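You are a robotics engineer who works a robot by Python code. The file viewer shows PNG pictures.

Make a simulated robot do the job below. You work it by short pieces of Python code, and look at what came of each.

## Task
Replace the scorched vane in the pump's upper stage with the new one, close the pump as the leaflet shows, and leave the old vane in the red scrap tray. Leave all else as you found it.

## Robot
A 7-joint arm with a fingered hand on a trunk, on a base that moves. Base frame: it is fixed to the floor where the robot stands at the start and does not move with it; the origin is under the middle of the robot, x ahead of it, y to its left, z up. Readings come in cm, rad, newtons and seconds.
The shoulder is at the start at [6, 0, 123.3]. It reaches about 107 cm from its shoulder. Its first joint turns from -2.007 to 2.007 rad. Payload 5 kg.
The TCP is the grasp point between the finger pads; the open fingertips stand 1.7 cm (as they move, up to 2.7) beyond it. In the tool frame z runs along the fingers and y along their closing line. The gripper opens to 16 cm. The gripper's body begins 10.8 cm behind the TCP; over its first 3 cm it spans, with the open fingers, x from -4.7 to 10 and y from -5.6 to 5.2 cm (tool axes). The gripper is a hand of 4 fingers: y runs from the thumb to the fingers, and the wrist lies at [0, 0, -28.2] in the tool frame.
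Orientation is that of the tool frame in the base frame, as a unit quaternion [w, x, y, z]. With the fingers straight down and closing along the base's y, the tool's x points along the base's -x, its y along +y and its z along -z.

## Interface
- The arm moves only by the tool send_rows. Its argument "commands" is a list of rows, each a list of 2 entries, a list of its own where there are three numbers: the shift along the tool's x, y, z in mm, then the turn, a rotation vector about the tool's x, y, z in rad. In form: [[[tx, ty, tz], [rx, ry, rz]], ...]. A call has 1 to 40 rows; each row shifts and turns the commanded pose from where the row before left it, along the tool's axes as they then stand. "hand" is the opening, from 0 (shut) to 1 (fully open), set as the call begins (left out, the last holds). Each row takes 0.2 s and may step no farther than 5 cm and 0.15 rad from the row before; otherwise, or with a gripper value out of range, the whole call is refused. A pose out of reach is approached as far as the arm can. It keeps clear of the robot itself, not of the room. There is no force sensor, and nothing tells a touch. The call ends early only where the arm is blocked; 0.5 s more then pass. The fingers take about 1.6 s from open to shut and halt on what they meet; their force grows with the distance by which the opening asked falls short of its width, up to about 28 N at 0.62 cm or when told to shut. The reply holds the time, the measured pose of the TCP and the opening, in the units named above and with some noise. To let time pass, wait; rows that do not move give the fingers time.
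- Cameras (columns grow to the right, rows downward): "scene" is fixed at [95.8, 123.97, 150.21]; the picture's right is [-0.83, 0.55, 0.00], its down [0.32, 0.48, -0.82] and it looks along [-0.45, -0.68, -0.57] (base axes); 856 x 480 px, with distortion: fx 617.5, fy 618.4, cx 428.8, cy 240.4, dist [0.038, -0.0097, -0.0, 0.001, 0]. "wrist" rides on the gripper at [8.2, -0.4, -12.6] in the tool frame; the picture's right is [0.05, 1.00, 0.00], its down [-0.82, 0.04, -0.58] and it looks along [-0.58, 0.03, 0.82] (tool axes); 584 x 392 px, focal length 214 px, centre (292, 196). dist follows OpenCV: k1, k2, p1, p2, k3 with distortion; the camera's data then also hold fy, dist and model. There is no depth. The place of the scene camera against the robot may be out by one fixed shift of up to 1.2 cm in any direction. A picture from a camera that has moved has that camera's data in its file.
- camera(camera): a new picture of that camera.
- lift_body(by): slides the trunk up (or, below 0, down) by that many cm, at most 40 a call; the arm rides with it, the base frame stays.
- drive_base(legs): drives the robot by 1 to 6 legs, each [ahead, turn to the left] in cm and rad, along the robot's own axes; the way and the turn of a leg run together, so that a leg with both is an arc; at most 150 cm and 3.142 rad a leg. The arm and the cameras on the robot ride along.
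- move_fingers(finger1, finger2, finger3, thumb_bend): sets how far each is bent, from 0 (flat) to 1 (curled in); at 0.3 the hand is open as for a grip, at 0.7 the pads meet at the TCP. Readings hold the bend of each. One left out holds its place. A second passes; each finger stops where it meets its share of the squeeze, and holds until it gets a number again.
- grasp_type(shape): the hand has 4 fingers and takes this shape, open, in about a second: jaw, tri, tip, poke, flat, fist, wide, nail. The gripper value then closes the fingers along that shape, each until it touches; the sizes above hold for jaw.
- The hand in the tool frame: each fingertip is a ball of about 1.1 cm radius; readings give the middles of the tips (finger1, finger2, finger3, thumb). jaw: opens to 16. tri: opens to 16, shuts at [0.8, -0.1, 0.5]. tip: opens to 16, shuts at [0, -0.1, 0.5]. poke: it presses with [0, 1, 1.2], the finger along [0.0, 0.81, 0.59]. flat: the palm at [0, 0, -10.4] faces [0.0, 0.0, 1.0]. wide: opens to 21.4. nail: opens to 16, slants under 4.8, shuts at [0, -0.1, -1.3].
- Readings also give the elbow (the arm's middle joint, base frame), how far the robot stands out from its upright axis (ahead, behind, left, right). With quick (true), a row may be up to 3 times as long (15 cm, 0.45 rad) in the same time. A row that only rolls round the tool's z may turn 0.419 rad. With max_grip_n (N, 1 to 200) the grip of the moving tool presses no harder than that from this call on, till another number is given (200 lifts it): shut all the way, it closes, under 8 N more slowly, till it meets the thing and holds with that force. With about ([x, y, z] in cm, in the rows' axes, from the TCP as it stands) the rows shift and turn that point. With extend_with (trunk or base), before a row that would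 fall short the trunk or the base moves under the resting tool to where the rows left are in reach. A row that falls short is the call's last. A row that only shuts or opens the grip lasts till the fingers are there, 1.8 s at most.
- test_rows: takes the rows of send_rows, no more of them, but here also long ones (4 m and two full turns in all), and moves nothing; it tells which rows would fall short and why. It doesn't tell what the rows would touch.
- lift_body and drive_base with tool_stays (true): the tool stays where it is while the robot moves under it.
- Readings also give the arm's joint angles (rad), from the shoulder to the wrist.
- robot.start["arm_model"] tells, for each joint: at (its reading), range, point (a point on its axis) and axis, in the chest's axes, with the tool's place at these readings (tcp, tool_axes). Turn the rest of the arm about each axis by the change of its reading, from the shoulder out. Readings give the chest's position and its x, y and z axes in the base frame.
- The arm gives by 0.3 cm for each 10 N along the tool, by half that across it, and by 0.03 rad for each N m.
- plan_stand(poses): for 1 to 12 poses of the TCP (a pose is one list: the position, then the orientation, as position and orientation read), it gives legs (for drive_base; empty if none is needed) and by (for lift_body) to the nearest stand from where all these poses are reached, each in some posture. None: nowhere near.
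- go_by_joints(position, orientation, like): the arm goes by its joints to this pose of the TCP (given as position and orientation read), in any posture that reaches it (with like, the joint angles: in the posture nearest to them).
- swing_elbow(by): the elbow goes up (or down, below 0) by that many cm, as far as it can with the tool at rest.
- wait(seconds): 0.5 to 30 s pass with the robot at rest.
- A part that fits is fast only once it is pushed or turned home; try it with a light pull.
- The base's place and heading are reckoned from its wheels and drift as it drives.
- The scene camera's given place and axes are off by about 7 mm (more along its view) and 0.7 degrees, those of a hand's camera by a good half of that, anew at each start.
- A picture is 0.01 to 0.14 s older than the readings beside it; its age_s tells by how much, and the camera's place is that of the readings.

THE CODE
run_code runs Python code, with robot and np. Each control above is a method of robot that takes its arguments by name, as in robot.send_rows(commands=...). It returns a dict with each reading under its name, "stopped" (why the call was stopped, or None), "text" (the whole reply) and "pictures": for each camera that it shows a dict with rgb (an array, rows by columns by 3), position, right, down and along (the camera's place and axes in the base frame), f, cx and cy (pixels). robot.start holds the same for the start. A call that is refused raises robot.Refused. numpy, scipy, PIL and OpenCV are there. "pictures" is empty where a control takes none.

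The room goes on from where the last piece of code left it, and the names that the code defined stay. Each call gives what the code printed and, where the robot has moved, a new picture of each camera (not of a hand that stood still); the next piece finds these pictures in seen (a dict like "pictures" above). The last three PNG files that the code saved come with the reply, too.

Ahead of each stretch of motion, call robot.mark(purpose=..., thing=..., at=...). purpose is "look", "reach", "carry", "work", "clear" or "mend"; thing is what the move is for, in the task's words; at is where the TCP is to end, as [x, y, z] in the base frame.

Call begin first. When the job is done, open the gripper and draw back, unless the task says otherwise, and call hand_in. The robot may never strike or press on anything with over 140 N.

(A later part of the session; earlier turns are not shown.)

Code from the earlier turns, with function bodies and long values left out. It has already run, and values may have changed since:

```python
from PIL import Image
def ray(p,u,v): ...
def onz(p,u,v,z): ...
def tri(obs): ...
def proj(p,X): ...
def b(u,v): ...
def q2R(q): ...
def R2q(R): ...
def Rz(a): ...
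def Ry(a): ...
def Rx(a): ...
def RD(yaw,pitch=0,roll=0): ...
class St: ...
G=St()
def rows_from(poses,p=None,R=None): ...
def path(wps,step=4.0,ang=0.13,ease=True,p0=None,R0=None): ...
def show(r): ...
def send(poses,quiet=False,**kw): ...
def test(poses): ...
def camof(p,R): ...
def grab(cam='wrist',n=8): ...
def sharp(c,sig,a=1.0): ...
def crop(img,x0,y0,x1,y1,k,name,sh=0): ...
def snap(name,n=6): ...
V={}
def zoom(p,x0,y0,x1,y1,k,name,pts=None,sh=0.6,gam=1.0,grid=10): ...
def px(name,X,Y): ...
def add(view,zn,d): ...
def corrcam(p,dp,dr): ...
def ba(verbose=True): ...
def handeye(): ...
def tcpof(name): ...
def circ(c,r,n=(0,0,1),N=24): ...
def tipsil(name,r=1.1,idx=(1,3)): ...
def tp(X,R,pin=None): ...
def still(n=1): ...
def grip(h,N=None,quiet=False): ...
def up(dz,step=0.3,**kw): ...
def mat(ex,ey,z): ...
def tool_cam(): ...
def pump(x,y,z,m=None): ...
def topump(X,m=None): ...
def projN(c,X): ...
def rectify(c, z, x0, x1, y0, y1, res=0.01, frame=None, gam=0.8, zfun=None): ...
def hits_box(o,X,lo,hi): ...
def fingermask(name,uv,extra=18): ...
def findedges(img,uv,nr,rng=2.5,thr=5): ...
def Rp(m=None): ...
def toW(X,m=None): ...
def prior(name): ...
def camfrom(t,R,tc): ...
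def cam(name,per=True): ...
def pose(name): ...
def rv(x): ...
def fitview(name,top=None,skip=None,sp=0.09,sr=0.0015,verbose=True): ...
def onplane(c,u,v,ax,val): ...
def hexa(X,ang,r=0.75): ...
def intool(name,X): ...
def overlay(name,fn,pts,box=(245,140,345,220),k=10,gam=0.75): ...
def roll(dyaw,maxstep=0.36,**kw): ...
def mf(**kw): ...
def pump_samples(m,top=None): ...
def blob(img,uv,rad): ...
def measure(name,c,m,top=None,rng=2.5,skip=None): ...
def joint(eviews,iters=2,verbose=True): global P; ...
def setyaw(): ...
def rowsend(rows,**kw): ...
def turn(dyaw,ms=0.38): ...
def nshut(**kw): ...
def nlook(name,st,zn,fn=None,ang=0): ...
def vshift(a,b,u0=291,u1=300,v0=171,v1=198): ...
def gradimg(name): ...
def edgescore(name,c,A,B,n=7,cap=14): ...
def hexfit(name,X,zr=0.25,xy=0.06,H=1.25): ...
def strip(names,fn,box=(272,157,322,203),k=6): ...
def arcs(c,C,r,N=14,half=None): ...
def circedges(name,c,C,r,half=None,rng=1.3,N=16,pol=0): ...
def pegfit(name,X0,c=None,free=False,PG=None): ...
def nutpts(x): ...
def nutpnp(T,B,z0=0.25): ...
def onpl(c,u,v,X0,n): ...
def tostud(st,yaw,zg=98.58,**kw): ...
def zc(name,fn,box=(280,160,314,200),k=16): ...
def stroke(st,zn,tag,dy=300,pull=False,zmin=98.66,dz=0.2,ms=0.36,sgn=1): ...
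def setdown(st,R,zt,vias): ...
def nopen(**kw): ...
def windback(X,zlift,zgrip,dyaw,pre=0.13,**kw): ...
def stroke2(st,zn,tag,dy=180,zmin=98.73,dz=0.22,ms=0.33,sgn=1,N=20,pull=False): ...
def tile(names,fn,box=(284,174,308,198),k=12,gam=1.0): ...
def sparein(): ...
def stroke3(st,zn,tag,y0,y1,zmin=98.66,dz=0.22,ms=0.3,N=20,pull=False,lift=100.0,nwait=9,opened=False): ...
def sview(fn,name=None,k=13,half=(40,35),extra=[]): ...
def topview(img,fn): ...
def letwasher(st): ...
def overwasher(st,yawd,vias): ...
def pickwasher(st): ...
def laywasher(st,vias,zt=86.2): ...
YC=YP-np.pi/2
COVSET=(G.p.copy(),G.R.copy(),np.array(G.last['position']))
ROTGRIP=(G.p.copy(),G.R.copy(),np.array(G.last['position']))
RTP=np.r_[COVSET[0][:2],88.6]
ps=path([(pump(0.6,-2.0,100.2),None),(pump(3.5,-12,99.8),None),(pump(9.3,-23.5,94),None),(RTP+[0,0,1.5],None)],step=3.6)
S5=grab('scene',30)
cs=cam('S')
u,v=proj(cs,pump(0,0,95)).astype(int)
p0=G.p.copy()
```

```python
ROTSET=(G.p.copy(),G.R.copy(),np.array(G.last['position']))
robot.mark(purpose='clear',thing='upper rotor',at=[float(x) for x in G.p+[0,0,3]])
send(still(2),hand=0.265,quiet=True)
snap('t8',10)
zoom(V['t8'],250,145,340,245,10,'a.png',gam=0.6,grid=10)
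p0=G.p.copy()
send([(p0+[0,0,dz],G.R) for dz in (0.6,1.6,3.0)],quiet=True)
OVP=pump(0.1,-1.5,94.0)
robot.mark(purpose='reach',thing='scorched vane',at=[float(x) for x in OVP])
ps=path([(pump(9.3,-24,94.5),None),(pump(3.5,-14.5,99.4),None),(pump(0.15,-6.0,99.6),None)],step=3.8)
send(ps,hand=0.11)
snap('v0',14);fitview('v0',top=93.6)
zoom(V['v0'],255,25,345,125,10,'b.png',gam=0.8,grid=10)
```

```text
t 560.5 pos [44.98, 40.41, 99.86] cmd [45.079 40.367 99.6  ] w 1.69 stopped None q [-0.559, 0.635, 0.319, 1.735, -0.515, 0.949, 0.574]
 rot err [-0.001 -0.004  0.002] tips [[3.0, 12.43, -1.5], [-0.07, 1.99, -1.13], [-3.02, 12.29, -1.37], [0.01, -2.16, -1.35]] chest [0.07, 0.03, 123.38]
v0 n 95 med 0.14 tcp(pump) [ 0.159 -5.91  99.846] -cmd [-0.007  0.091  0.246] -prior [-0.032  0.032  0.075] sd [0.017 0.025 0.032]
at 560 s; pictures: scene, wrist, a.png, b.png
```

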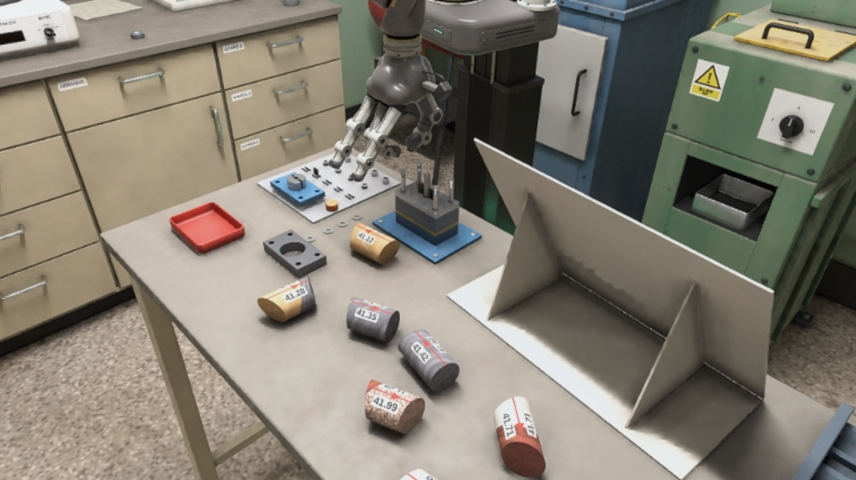

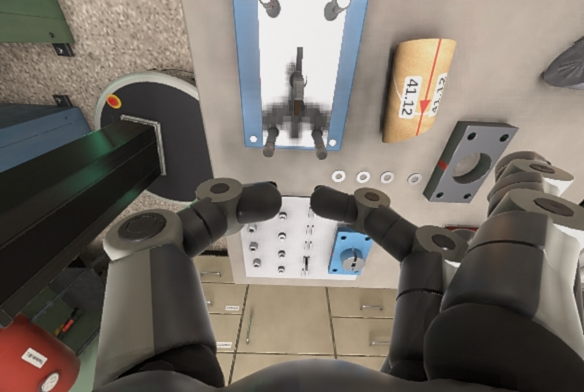

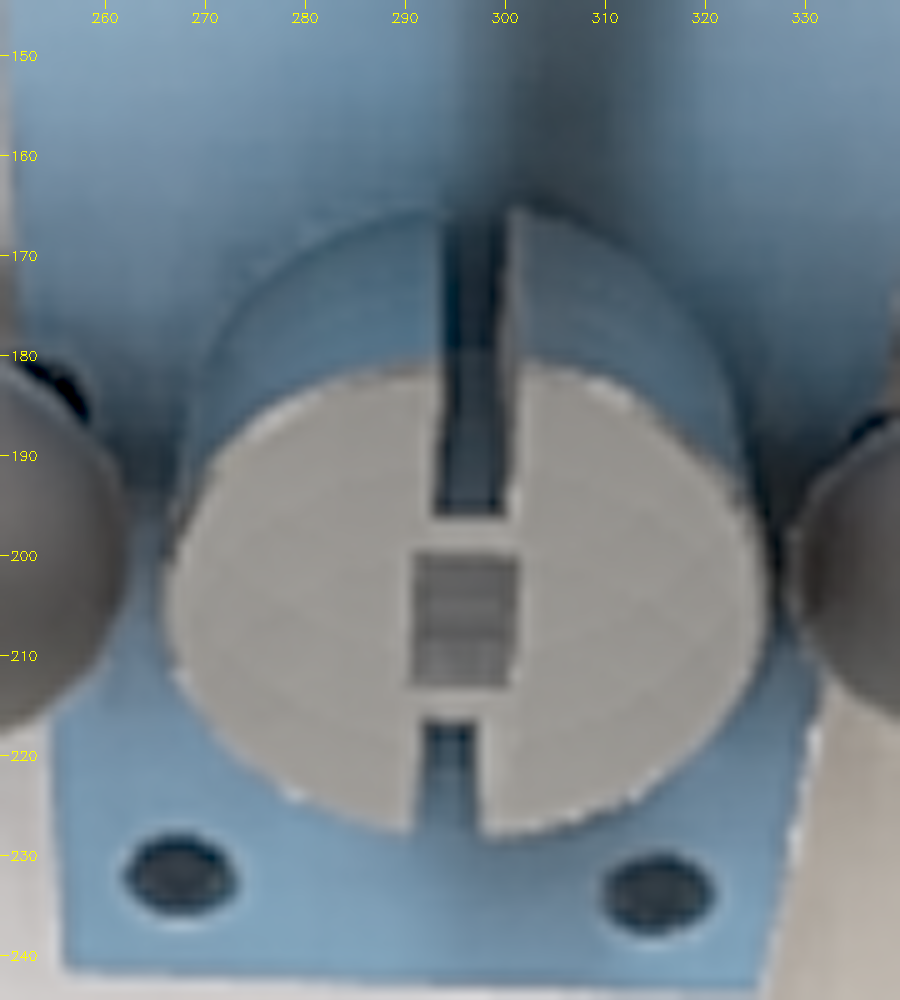

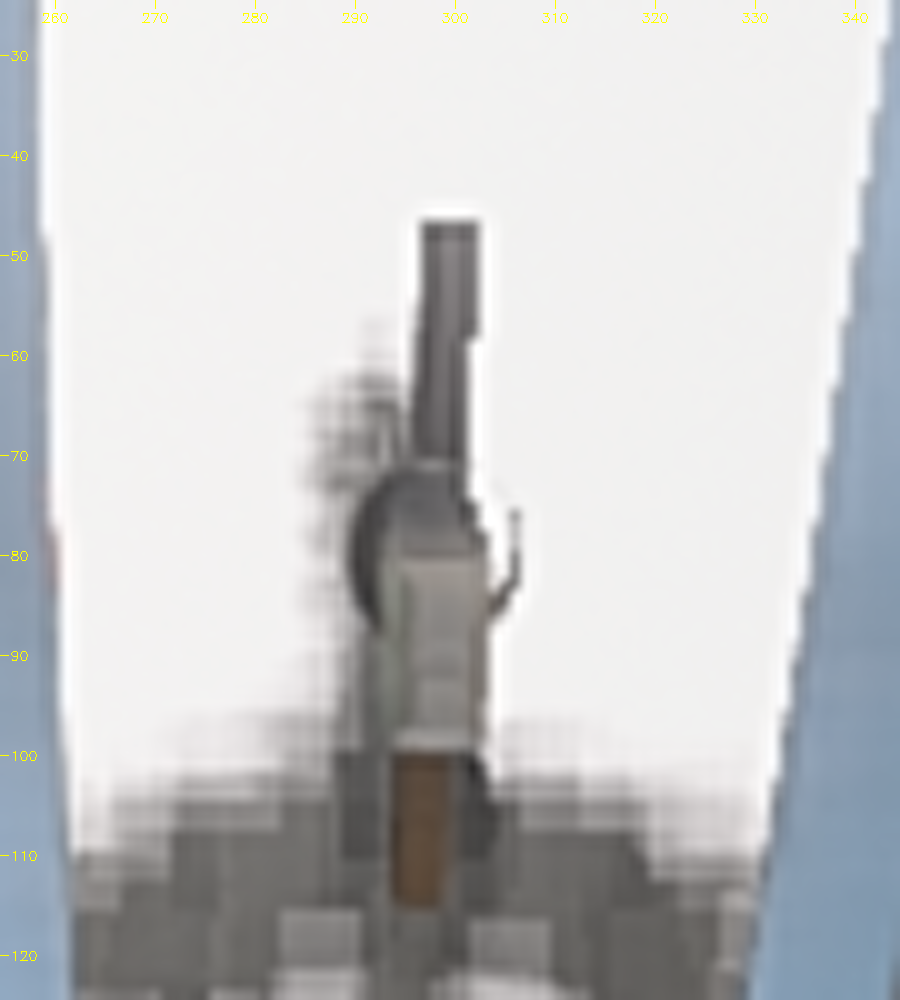

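```python
c=cam('v0')
for nm,uv in dict(gOL=(296.6,46.5),gOR=(302.5,46.6),gIL=(295.6,70.5),gIR=(301.1,70.5),bOL=(293.6,115.3),bOR=(298.9,115.4),bIL=(293.7,100),bIR=(299.6,100)).items():
    print(nm,topump(onz(c,*uv,95.6)))
for nm,uv in dict(sTL=(295.5,80.3),sTR=(302.8,80.3),sBL=(294.6,98),sBR=(302.3,98.3)).items():
    print(nm,topump(onz(c,*uv,98.35)))
ps=path([(pump(0.12,-2.2,98.9),None),(pump(0.1,-1.55,96.8),None),(pump(0.1,-1.55,93.95),None)],step=1.6)
send(ps)
snap('v1',12);fitview('v1',top=93.6)
zoom(V['v1'],255,150,345,240,10,'a.png',gam=0.6,grid=10)
S2=sview('b.png','v1',k=14,half=(36,36))
print(intool('v1',pump(0,-1.42,95.6)))
```

```text
gOL [-0.249  2.088 95.6  ]
gOR [ 0.123  2.101 95.6  ]
gIL [-0.237  0.776 95.6  ]
gIR [ 0.129  0.794 95.6  ]
bOL [-0.219 -2.11  95.6  ]
bOR [ 0.175 -2.098 95.6  ]
bIL [-0.267 -1.054 95.6  ]
bIR [ 0.154 -1.033 95.6  ]
sTL [-0.264  0.52  98.35 ]
sTR [ 0.15  0.54 98.35]
sBL [-0.264 -0.411 98.35 ]
sBR [ 0.193 -0.405 98.35 ]
t 562.2 pos [44.18, 44.83, 94.03] cmd [44.25 44.74 93.95] w 1.73 stopped None q [-0.654, 0.784, 0.29, 1.639, -0.531, 0.89, 0.67]
 rot err [ 0.    -0.003 -0.001] tips [[3.0, 12.43, -1.5], [-0.07, 1.99, -1.13], [-3.04, 12.48, -1.48], [0.01, -2.16, -1.35]] chest [0.07, 0.04, 123.38]
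v1 n 106 med 0.13 tcp(pump) [ 0.106 -1.383 94.05 ] -cmd [-0.023  0.165  0.1  ] -prior [-0.006  0.088  0.044] sd [0.01  0.009 0.024]
[-0.041 -0.109 -1.55 ]
at 562 s; pictures: scene, wrist, a.png, b.png
```

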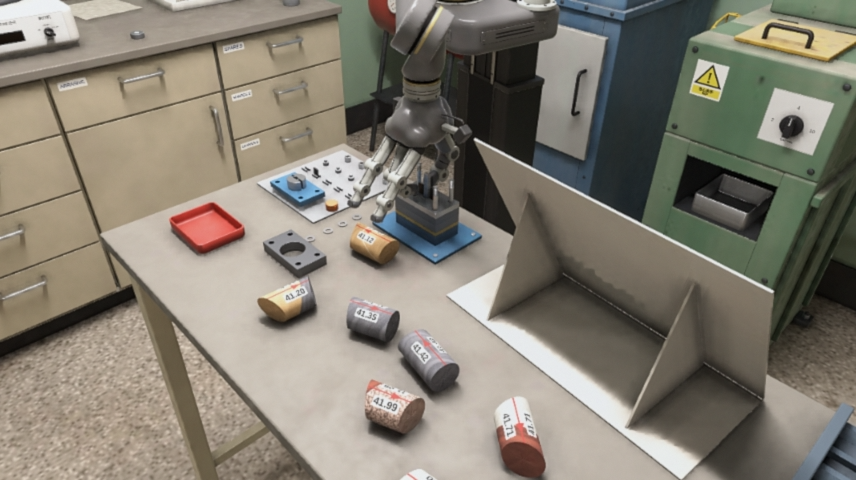

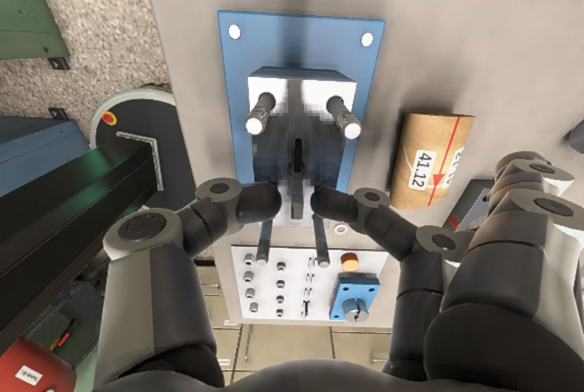

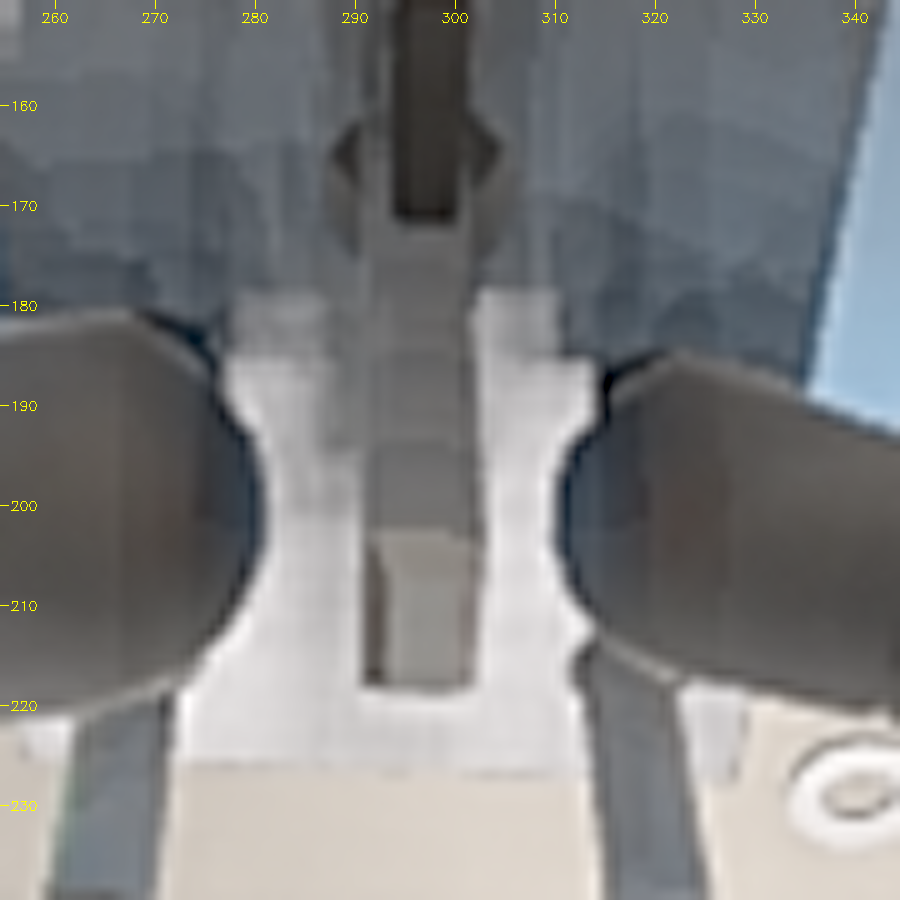

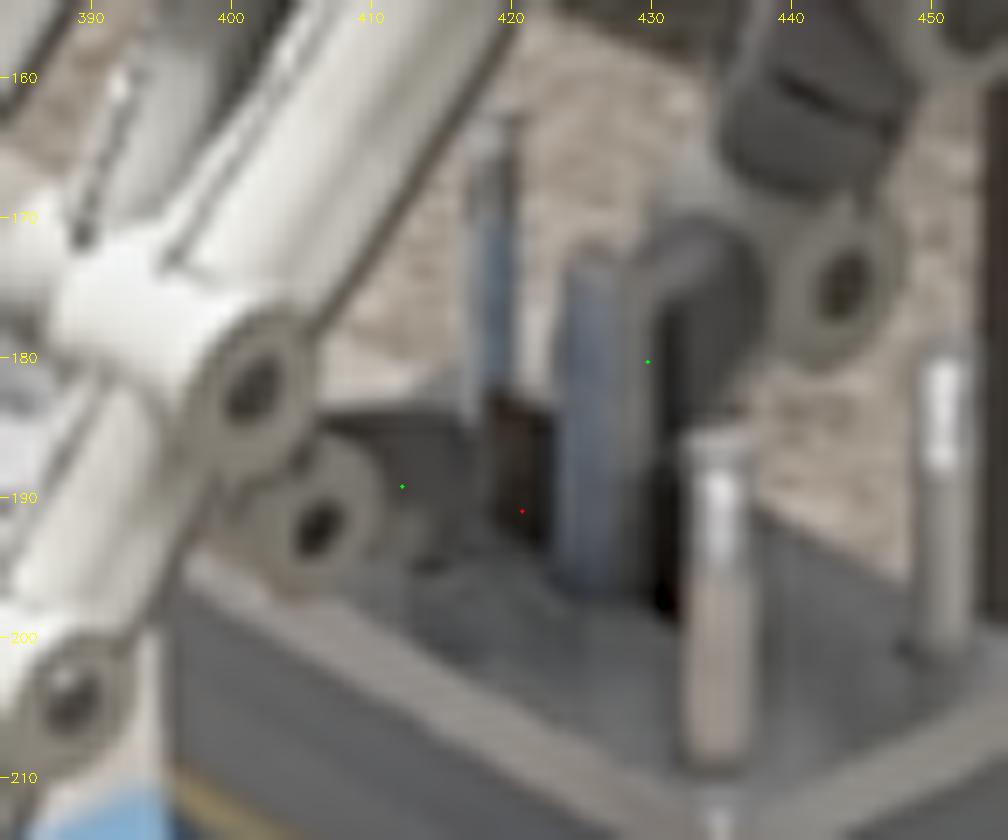

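```python
d=pump(-0.08,-0.12,0)-pump(0,0,0)
send([(G.p+d,G.R)],quiet=True)
send(still(6),hand=0,max_grip_n=8)
snap('v2',12);fitview('v2',top=93.6)
zoom(V['v2'],255,150,345,240,10,'a.png',gam=0.6,grid=10)
S2=sview('b.png','v2',k=14,half=(36,36))
```

```text
t 565.1 pos [44.22, 44.66, 94.04] cmd [44.192 44.608 93.95 ] w 0.04 stopped None q [-0.651, 0.78, 0.29, 1.648, -0.529, 0.885, 0.67]
 rot err [ 0.002 -0.001 -0.001] tips [[3.02, 9.67, 0.42], [-0.02, 0.73, -1.27], [-2.96, 9.5, 0.46], [-0.01, -1.41, -1.45]] chest [0.07, 0.04, 123.38]
v2 n 107 med 0.12 tcp(pump) [ 0.056 -1.573 94.035] -cmd [0.019 0.102 0.085] -prior [-0.039  0.082  0.024] sd [0.01  0.009 0.024]
at 565 s; pictures: scene, wrist, a.png, b.png
```

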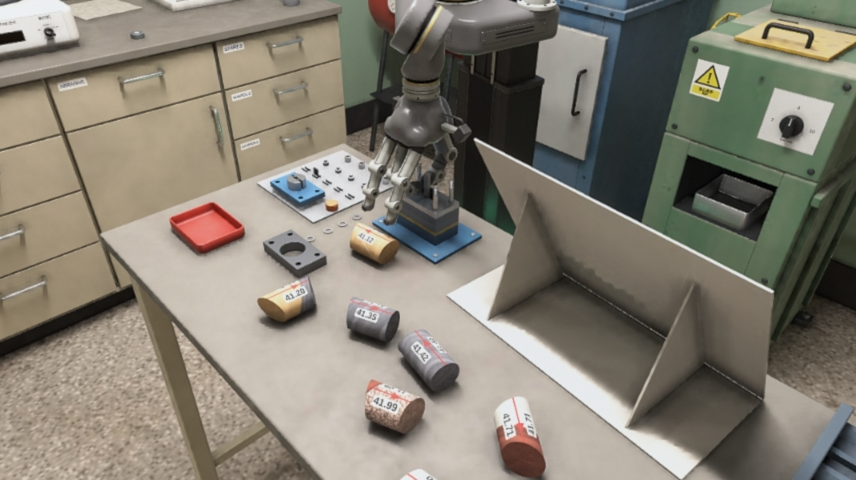

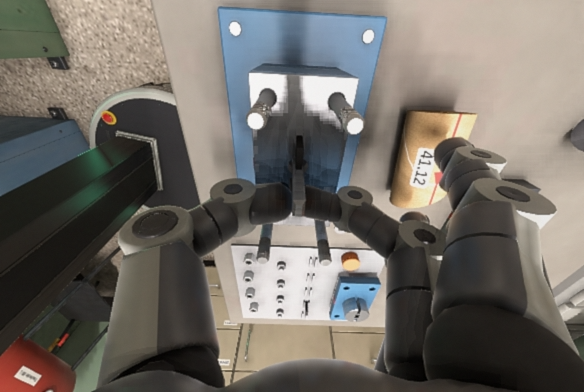

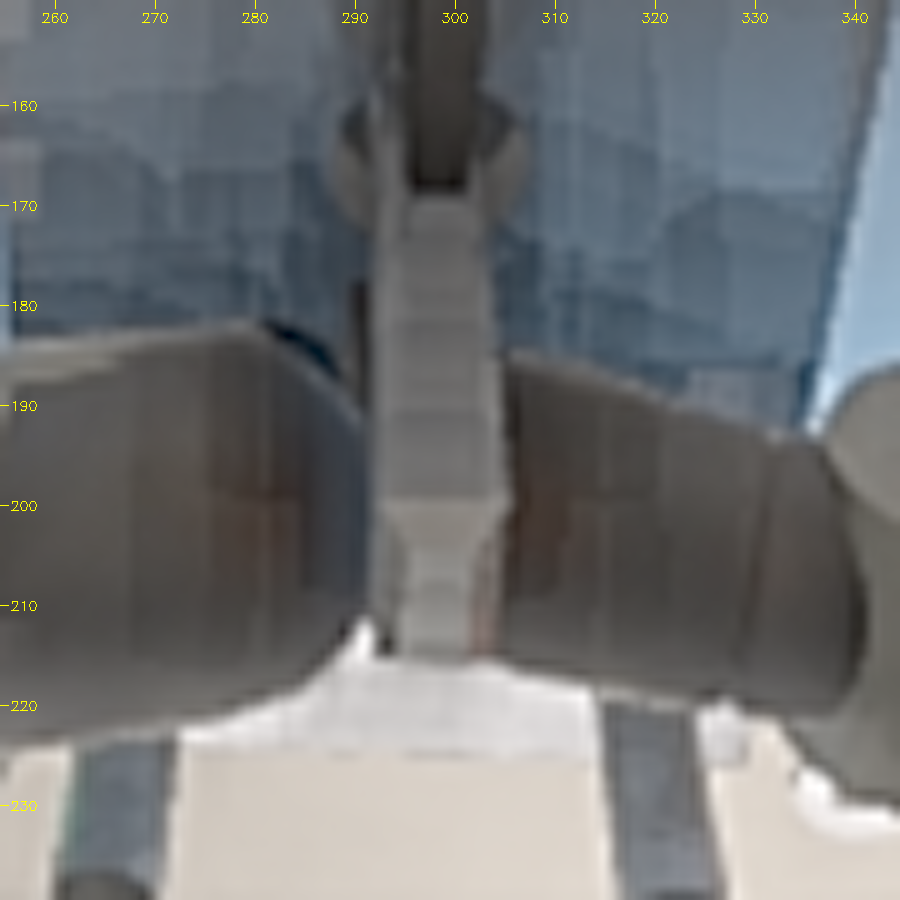

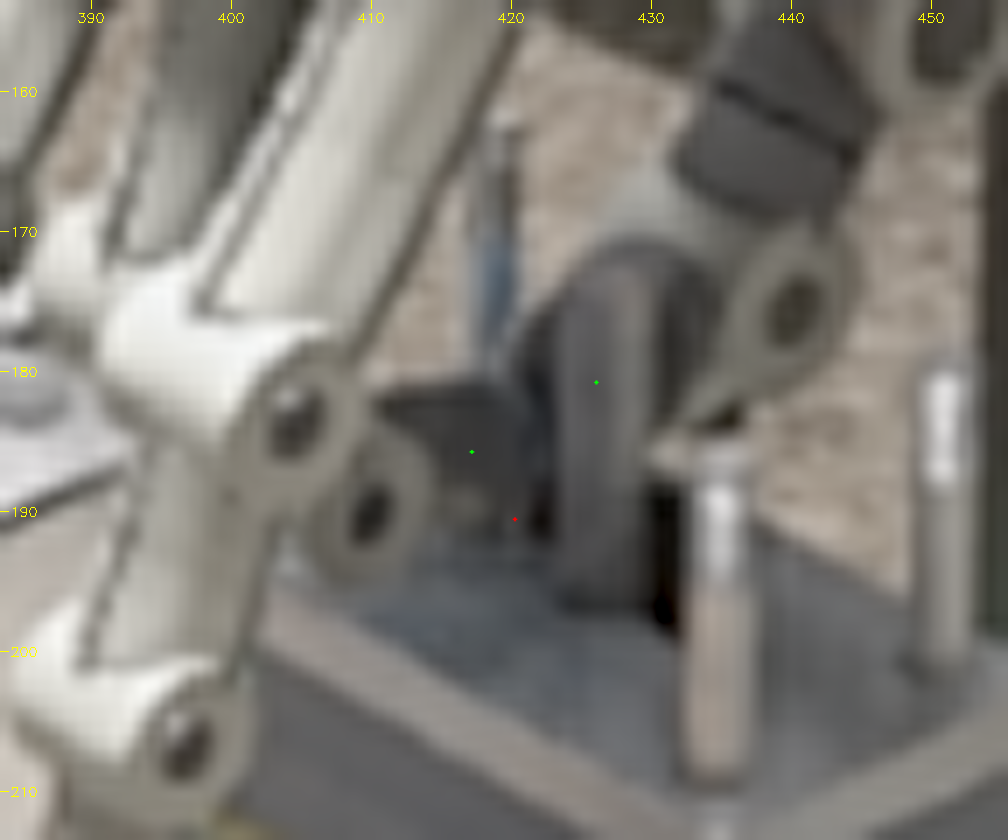

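```python
TRP=pump(28.8,-25.8,88.0)
robot.mark(purpose='carry',thing='scorched vane',at=[float(x) for x in TRP])
p0=G.p.copy()
send([(p0+[0,0,dz],G.R) for dz in (0.3,0.9,1.8,2.9,4.0,5.0,5.6)])
snap('v3',14);fitview('v3',top=93.6)
zoom(V['v3'],255,130,345,230,10,'a.png',gam=0.6,grid=10)
S2=sview('b.png','v3',k=14,half=(36,44))
```

```text
t 566.9 pos [44.21, 44.72, 99.65] cmd [44.192 44.608 99.55 ] w 0.04 stopped None q [-0.637, 0.688, 0.307, 1.642, -0.524, 0.995, 0.609]
 rot err [-0.001 -0.002 -0.001] tips [[2.96, 9.5, 0.4], [-0.02, 0.73, -1.27], [-2.96, 9.5, 0.46], [-0.01, -1.41, -1.45]] chest [0.07, 0.02, 123.38]
v3 n 155 med 0.1 tcp(pump) [ 0.099 -1.629 99.69 ] -cmd [0.07  0.054 0.14 ] -prior [ 0.012 -0.059  0.069] sd [0.02  0.039 0.025]
at 567 s; pictures: scene, wrist, a.png, b.png
```

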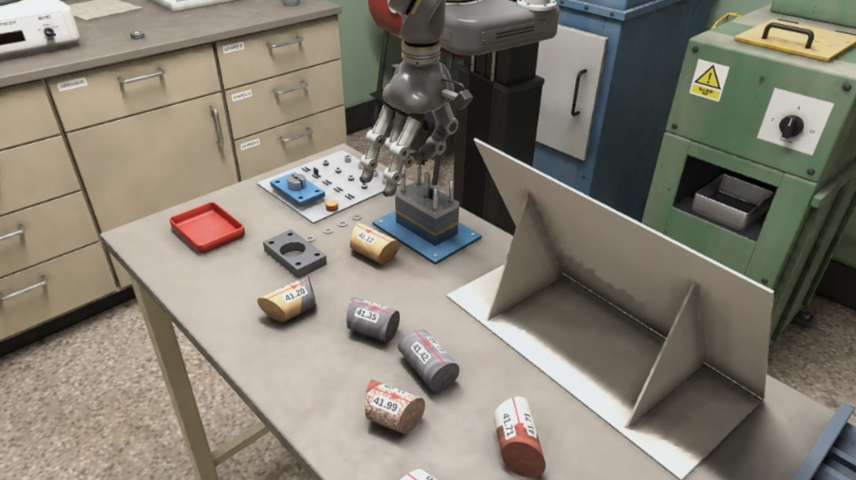

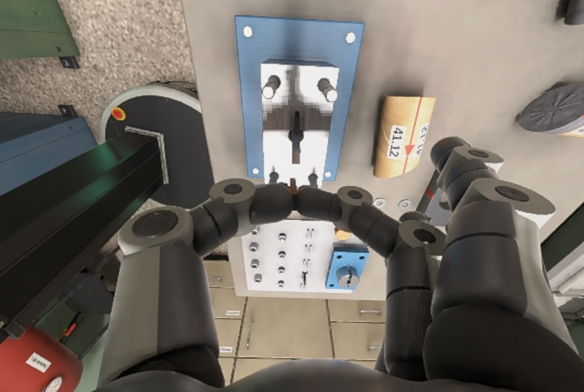

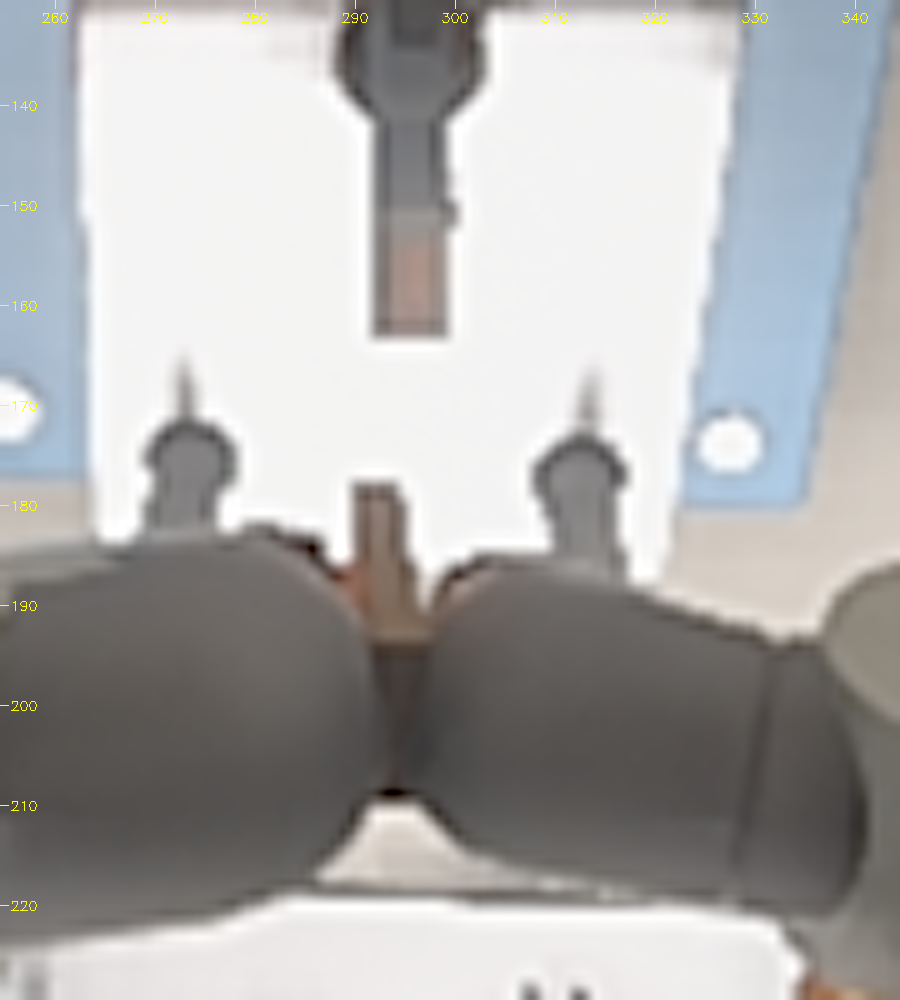

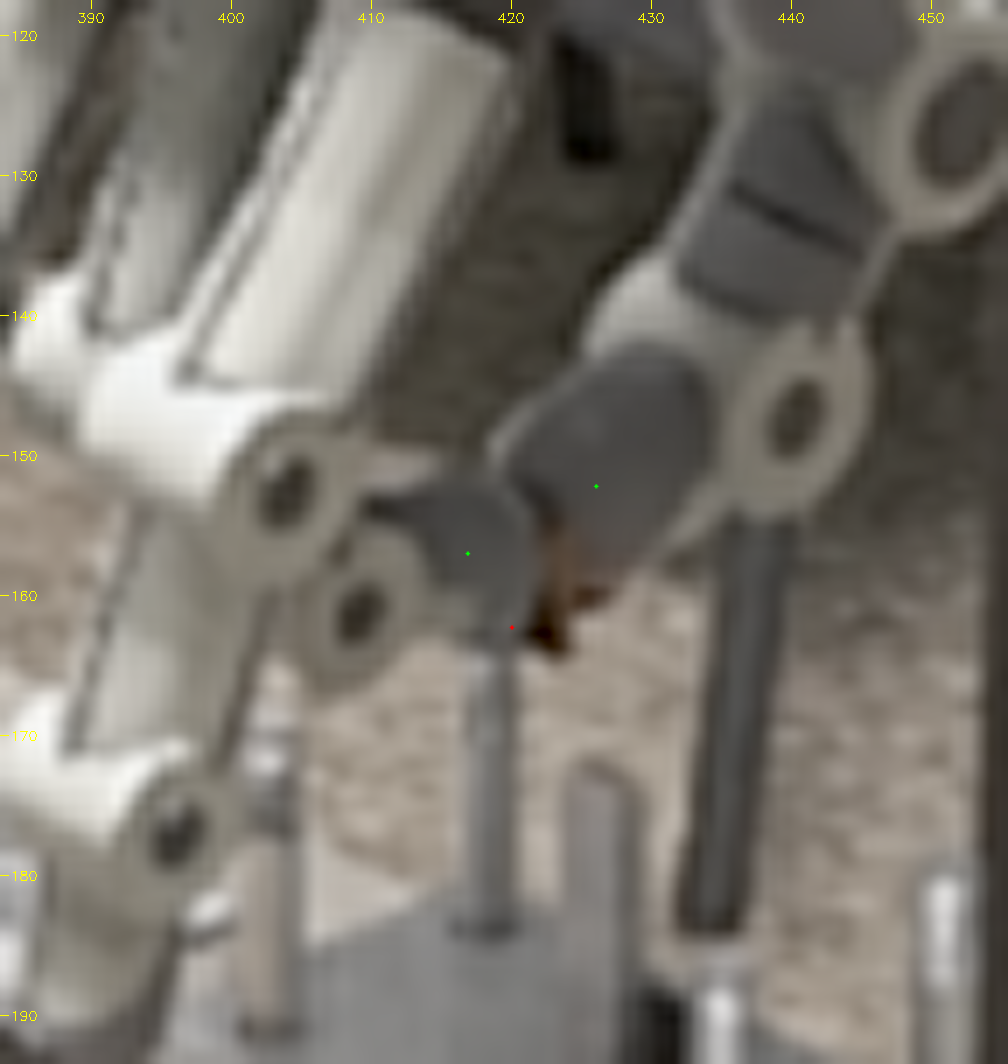

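```python
tc=tool_cam()
for nm,uv,z in [('botL',(289.8,177.7),0.43),('botR',(294.4,177.7),0.43),('topL',(291,193.6),-1.57),('topR',(297.5,193.6),-1.57),('far',(293.8,209.2),-1.57)]:
    print(nm,onz(tc,*uv,z))
# tray from views r3, c3
for nm in('r3','r5','t6'):
    c=cam(nm)
    im=V[nm]['rgb'].astype(int);m=(im[...,0]>150)&(im[...,0]-im[...,1]>70)&(im[...,0]-im[...,2]>70)
    ys,xs=np.where(m);print(nm,len(xs))
im=rectify(dict(cam('S'),rgbf=S5['rgbf']),88.0,15,40,-38,-10,0.04);Image.fromarray(im).save('a.png')
c=cam('r3');im=rectify(c,88.3,15,40,-38,-10,0.04);Image.fromarray(im).save('b.png')
for yaw in (YC,):
    ps=path([(pump(3,-5,100.3),None),(pump(18,-18,98),None),(pump(28.0,-25.5,92),None),(pump(28.5,-25.8,87.5),None)],step=3.8)
    test(ps)
print(pump(28.5,-25.8,87.5))
```

```text
botL [ 0.663 -0.496  0.43 ]
botR [ 0.679 -0.182  0.43 ]
topL [ 0.718 -0.405 -1.57 ]
topR [ 0.737 -0.013 -1.57 ]
far [-0.472 -0.173 -1.57 ]
r3 4456
r5 4875
t6 7482
13 every row is in reach
fingertips at the last pose, as now bent (base frame): [[85.3, 30.6, 87.2], [77.2, 26.1, 88.8], [86.3, 24.6, 87.0], [75.1, 25.7, 89.1]]
[76.459 25.841 87.5  ]
at 567 s; pictures: scene, wrist, a.png, b.png
```

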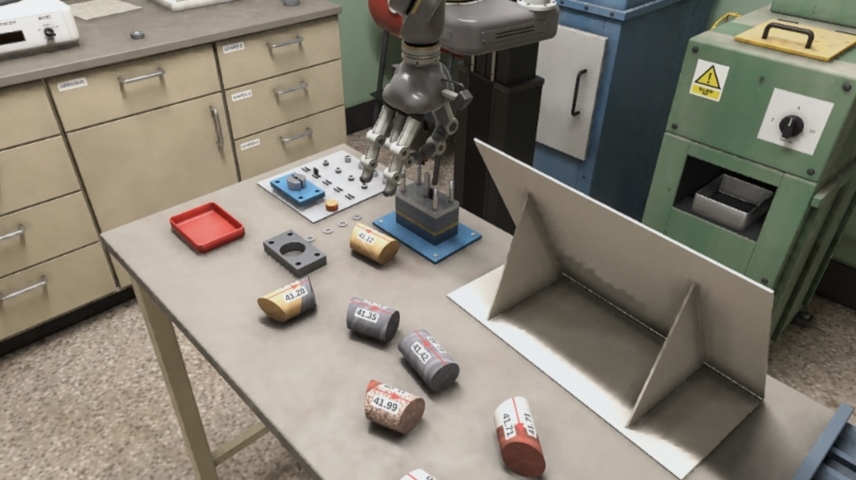

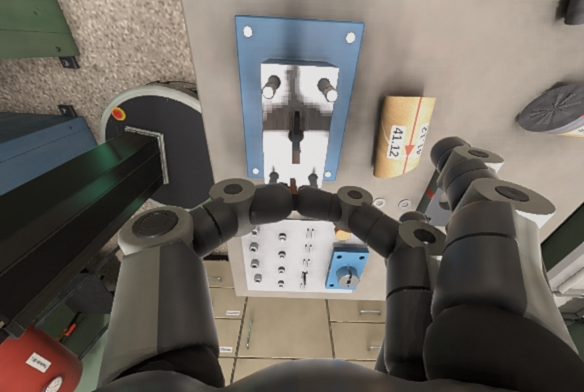

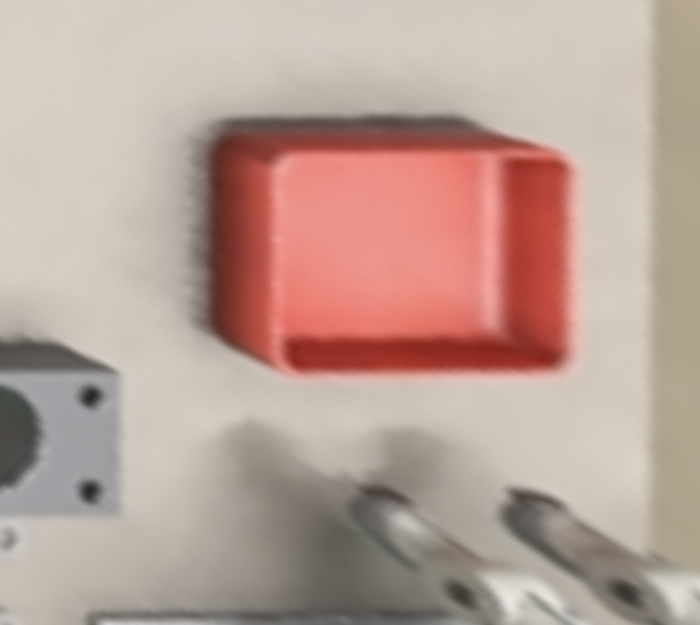

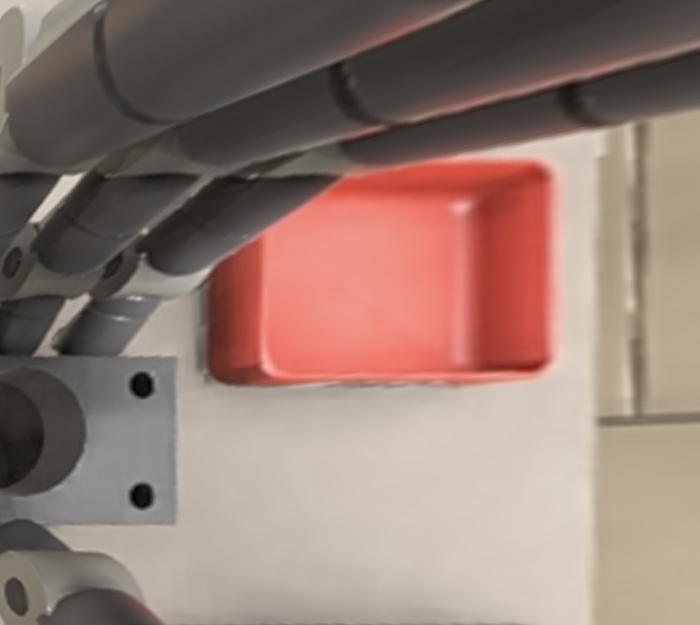

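```python
R0=G.R.copy();Rt=R0@Rx(np.radians(-3))
TRP=pump(29.7,-26.2,87.85)
robot.mark(purpose='carry',thing='scorched vane',at=[float(x) for x in TRP])
ps=path([(pump(3,-5,100.3),None),(pump(18,-18,98),None),(pump(28.5,-25.5,92.5),Rt),(TRP+[0,0,1.2],Rt)],step=3.8)
test(ps)
send(ps)
snap('v4',8)
S2=sview('b.png',k=10,half=(52,44))
```

```text
12 every row is in reach
fingertips at the last pose, as now bent (base frame): [[86.5, 30.3, 89.2], [78.4, 25.8, 90.3], [87.6, 24.4, 89.1], [76.2, 25.5, 90.5]]
t 569.7 pos [77.68, 25.65, 89.18] cmd [77.711 25.658 89.05 ] w 0.03 stopped None q [-0.258, 1.262, 0.23, 0.789, -0.604, 1.248, -0.077]
 rot err [ 0.001  0.001 -0.005] tips [[2.96, 9.5, 0.4], [-0.02, 0.73, -1.27], [-2.96, 9.5, 0.46], [-0.01, -1.41, -1.45]] chest [0.05, 0.02, 123.37]
at 570 s; pictures: scene, wrist, b.png
```

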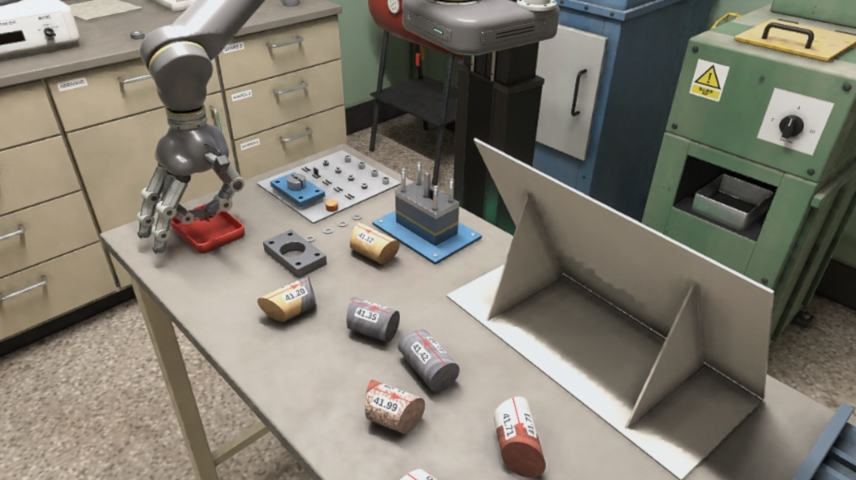

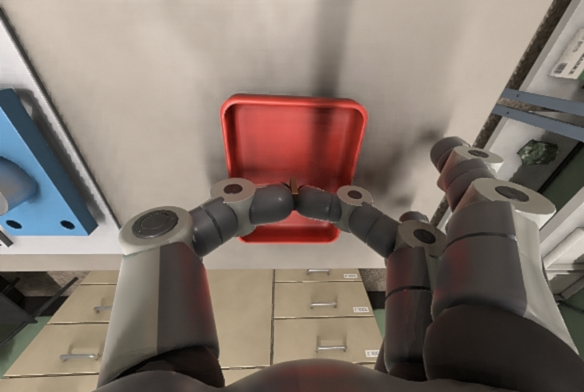

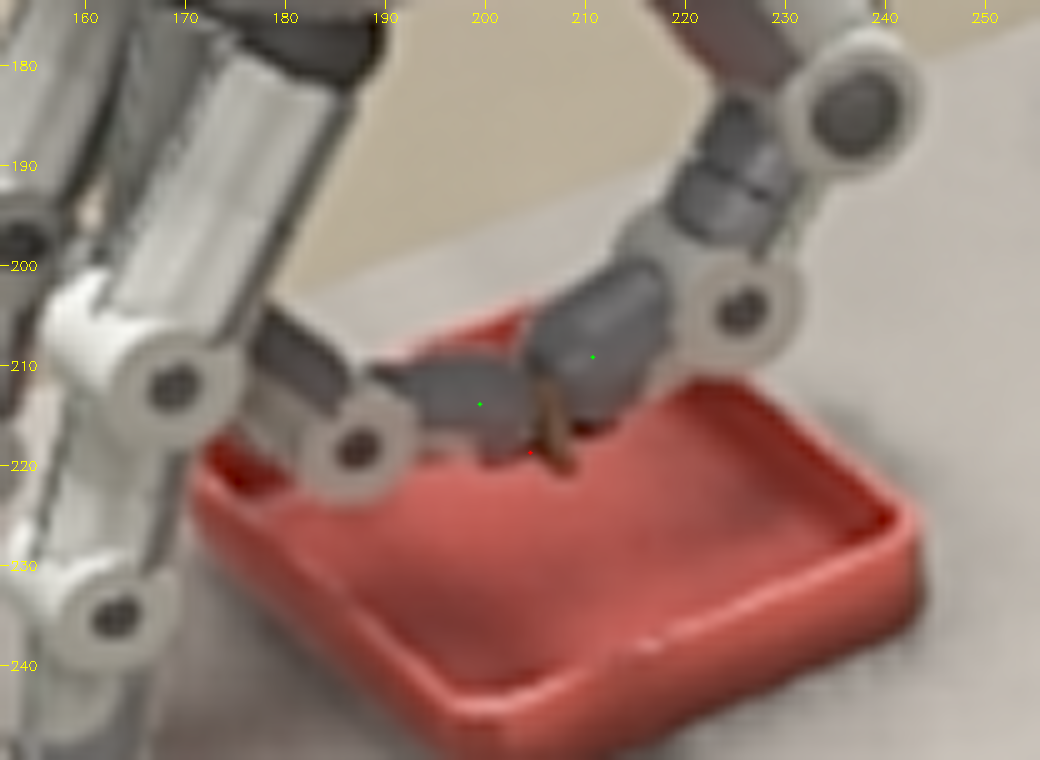

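```python
p0=G.p.copy()
send([(p0+[0,0,-dz],G.R) for dz in (0.55,0.95,1.2)])
robot.mark(purpose='clear',thing='scorched vane',at=[float(x) for x in G.p+[0,0,4]])
send(still(2),hand=0.07,quiet=True)
snap('v5',6)
zoom(V['v5'],215,90,375,250,6,'a.png',gam=0.7,grid=10)
S2=sview('b.png',k=10,half=(52,44))
```

```text
t 570.7 pos [77.67, 25.75, 87.92] cmd [77.711 25.658 87.85 ] w 0.03 stopped None q [-0.258, 1.279, 0.23, 0.791, -0.6, 1.225, -0.068]
 rot err [-0.002  0.001  0.   ] tips [[2.96, 9.5, 0.4], [-0.02, 0.73, -1.27], [-2.96, 9.5, 0.46], [-0.01, -1.41, -1.45]] chest [0.06, 0.02, 123.37]
at 572 s; pictures: scene, wrist, a.png, b.png
```

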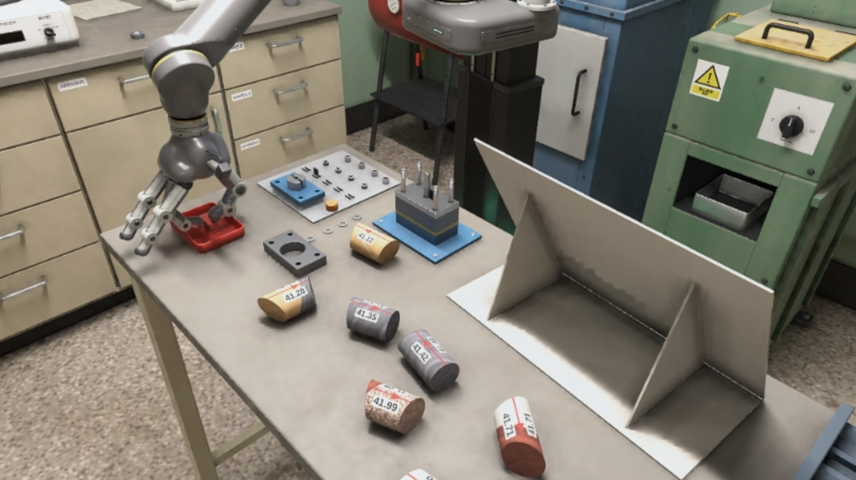

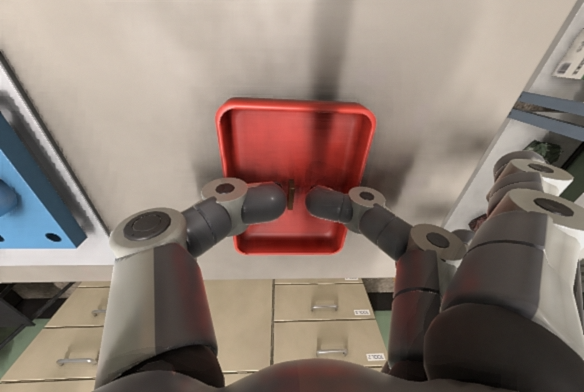

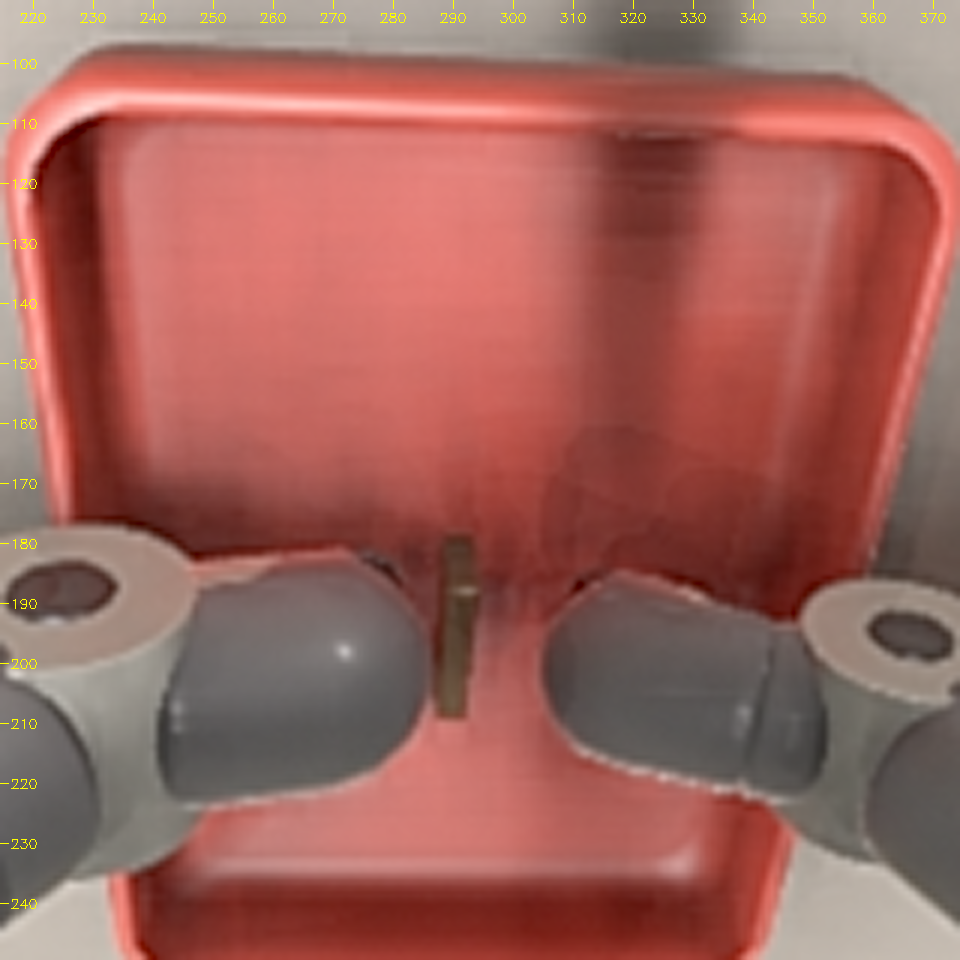

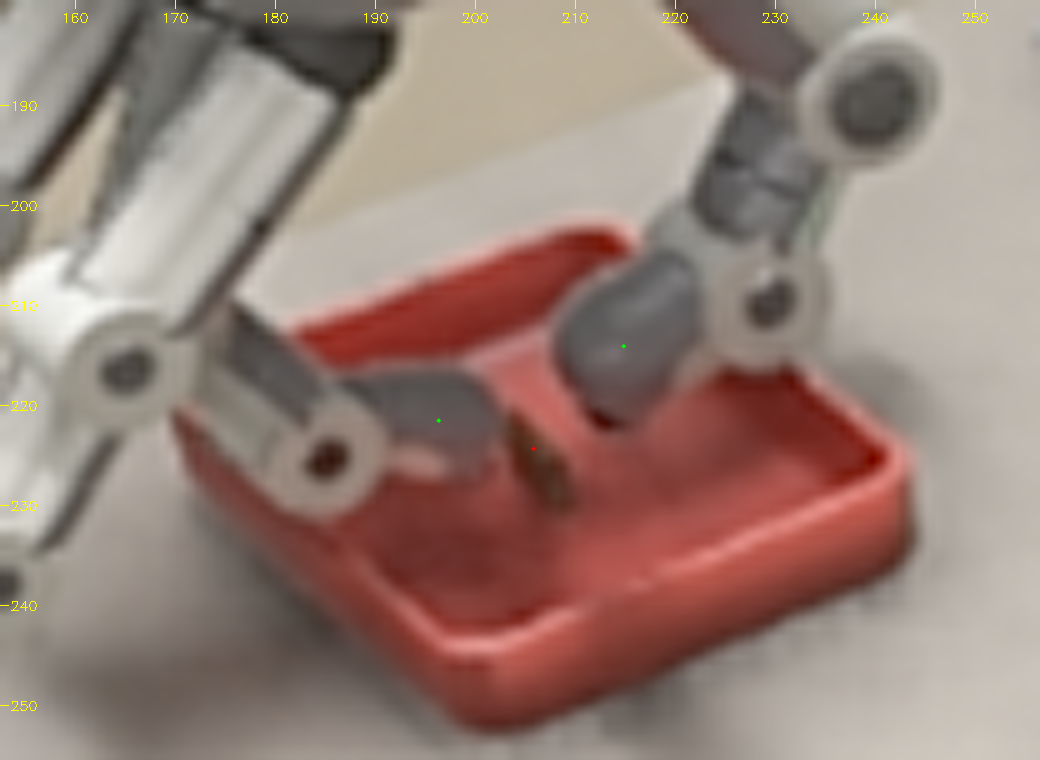

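```python
p0=G.p.copy()
send([(p0+[0,0,dz],G.R) for dz in (0.8,2.2)],quiet=True)
robot.mark(purpose='reach',thing='upper rotor',at=[float(x) for x in ROTSET[0]])
ps=path([(pump(27.5,-26.2,93),None),(pump(15,-26.1,93.6),ROTSET[1]),(ROTSET[0]+[0,0,3.0],ROTSET[1])],step=3.8)
send(ps,hand=0.27)
snap('t9',10)
c=cam('t9')
zoom(V['t9'],250,125,340,225,10,'a.png',gam=0.6,grid=10)
c8=cam('t8')
X8=onz(c8,296,206.5,90.55);print(topump(X8), proj(c,X8), topump(pose('t8')[0]), topump(pose('t9')[0]))
```

```text
t 574.9 pos [59.02, 22.38, 91.43] cmd [58.79  22.392 91.52 ] w 4.09 stopped None q [-0.197, 0.796, 0.271, 1.698, -0.511, 0.796, 0.239]
 rot err [-0.003  0.003 -0.002] tips [[3.06, 12.4, -1.32], [-0.08, 3.22, -1.18], [-3.03, 12.38, -1.38], [-0.07, -3.47, -1.4]] chest [-0.02, -0.07, 123.27]
[ 10.55  -25.896  90.55 ] [294.106 180.178] [ 10.626 -26.042  88.475] [ 10.721 -26.114  91.43 ]
at 575 s; pictures: scene, wrist, a.png
```

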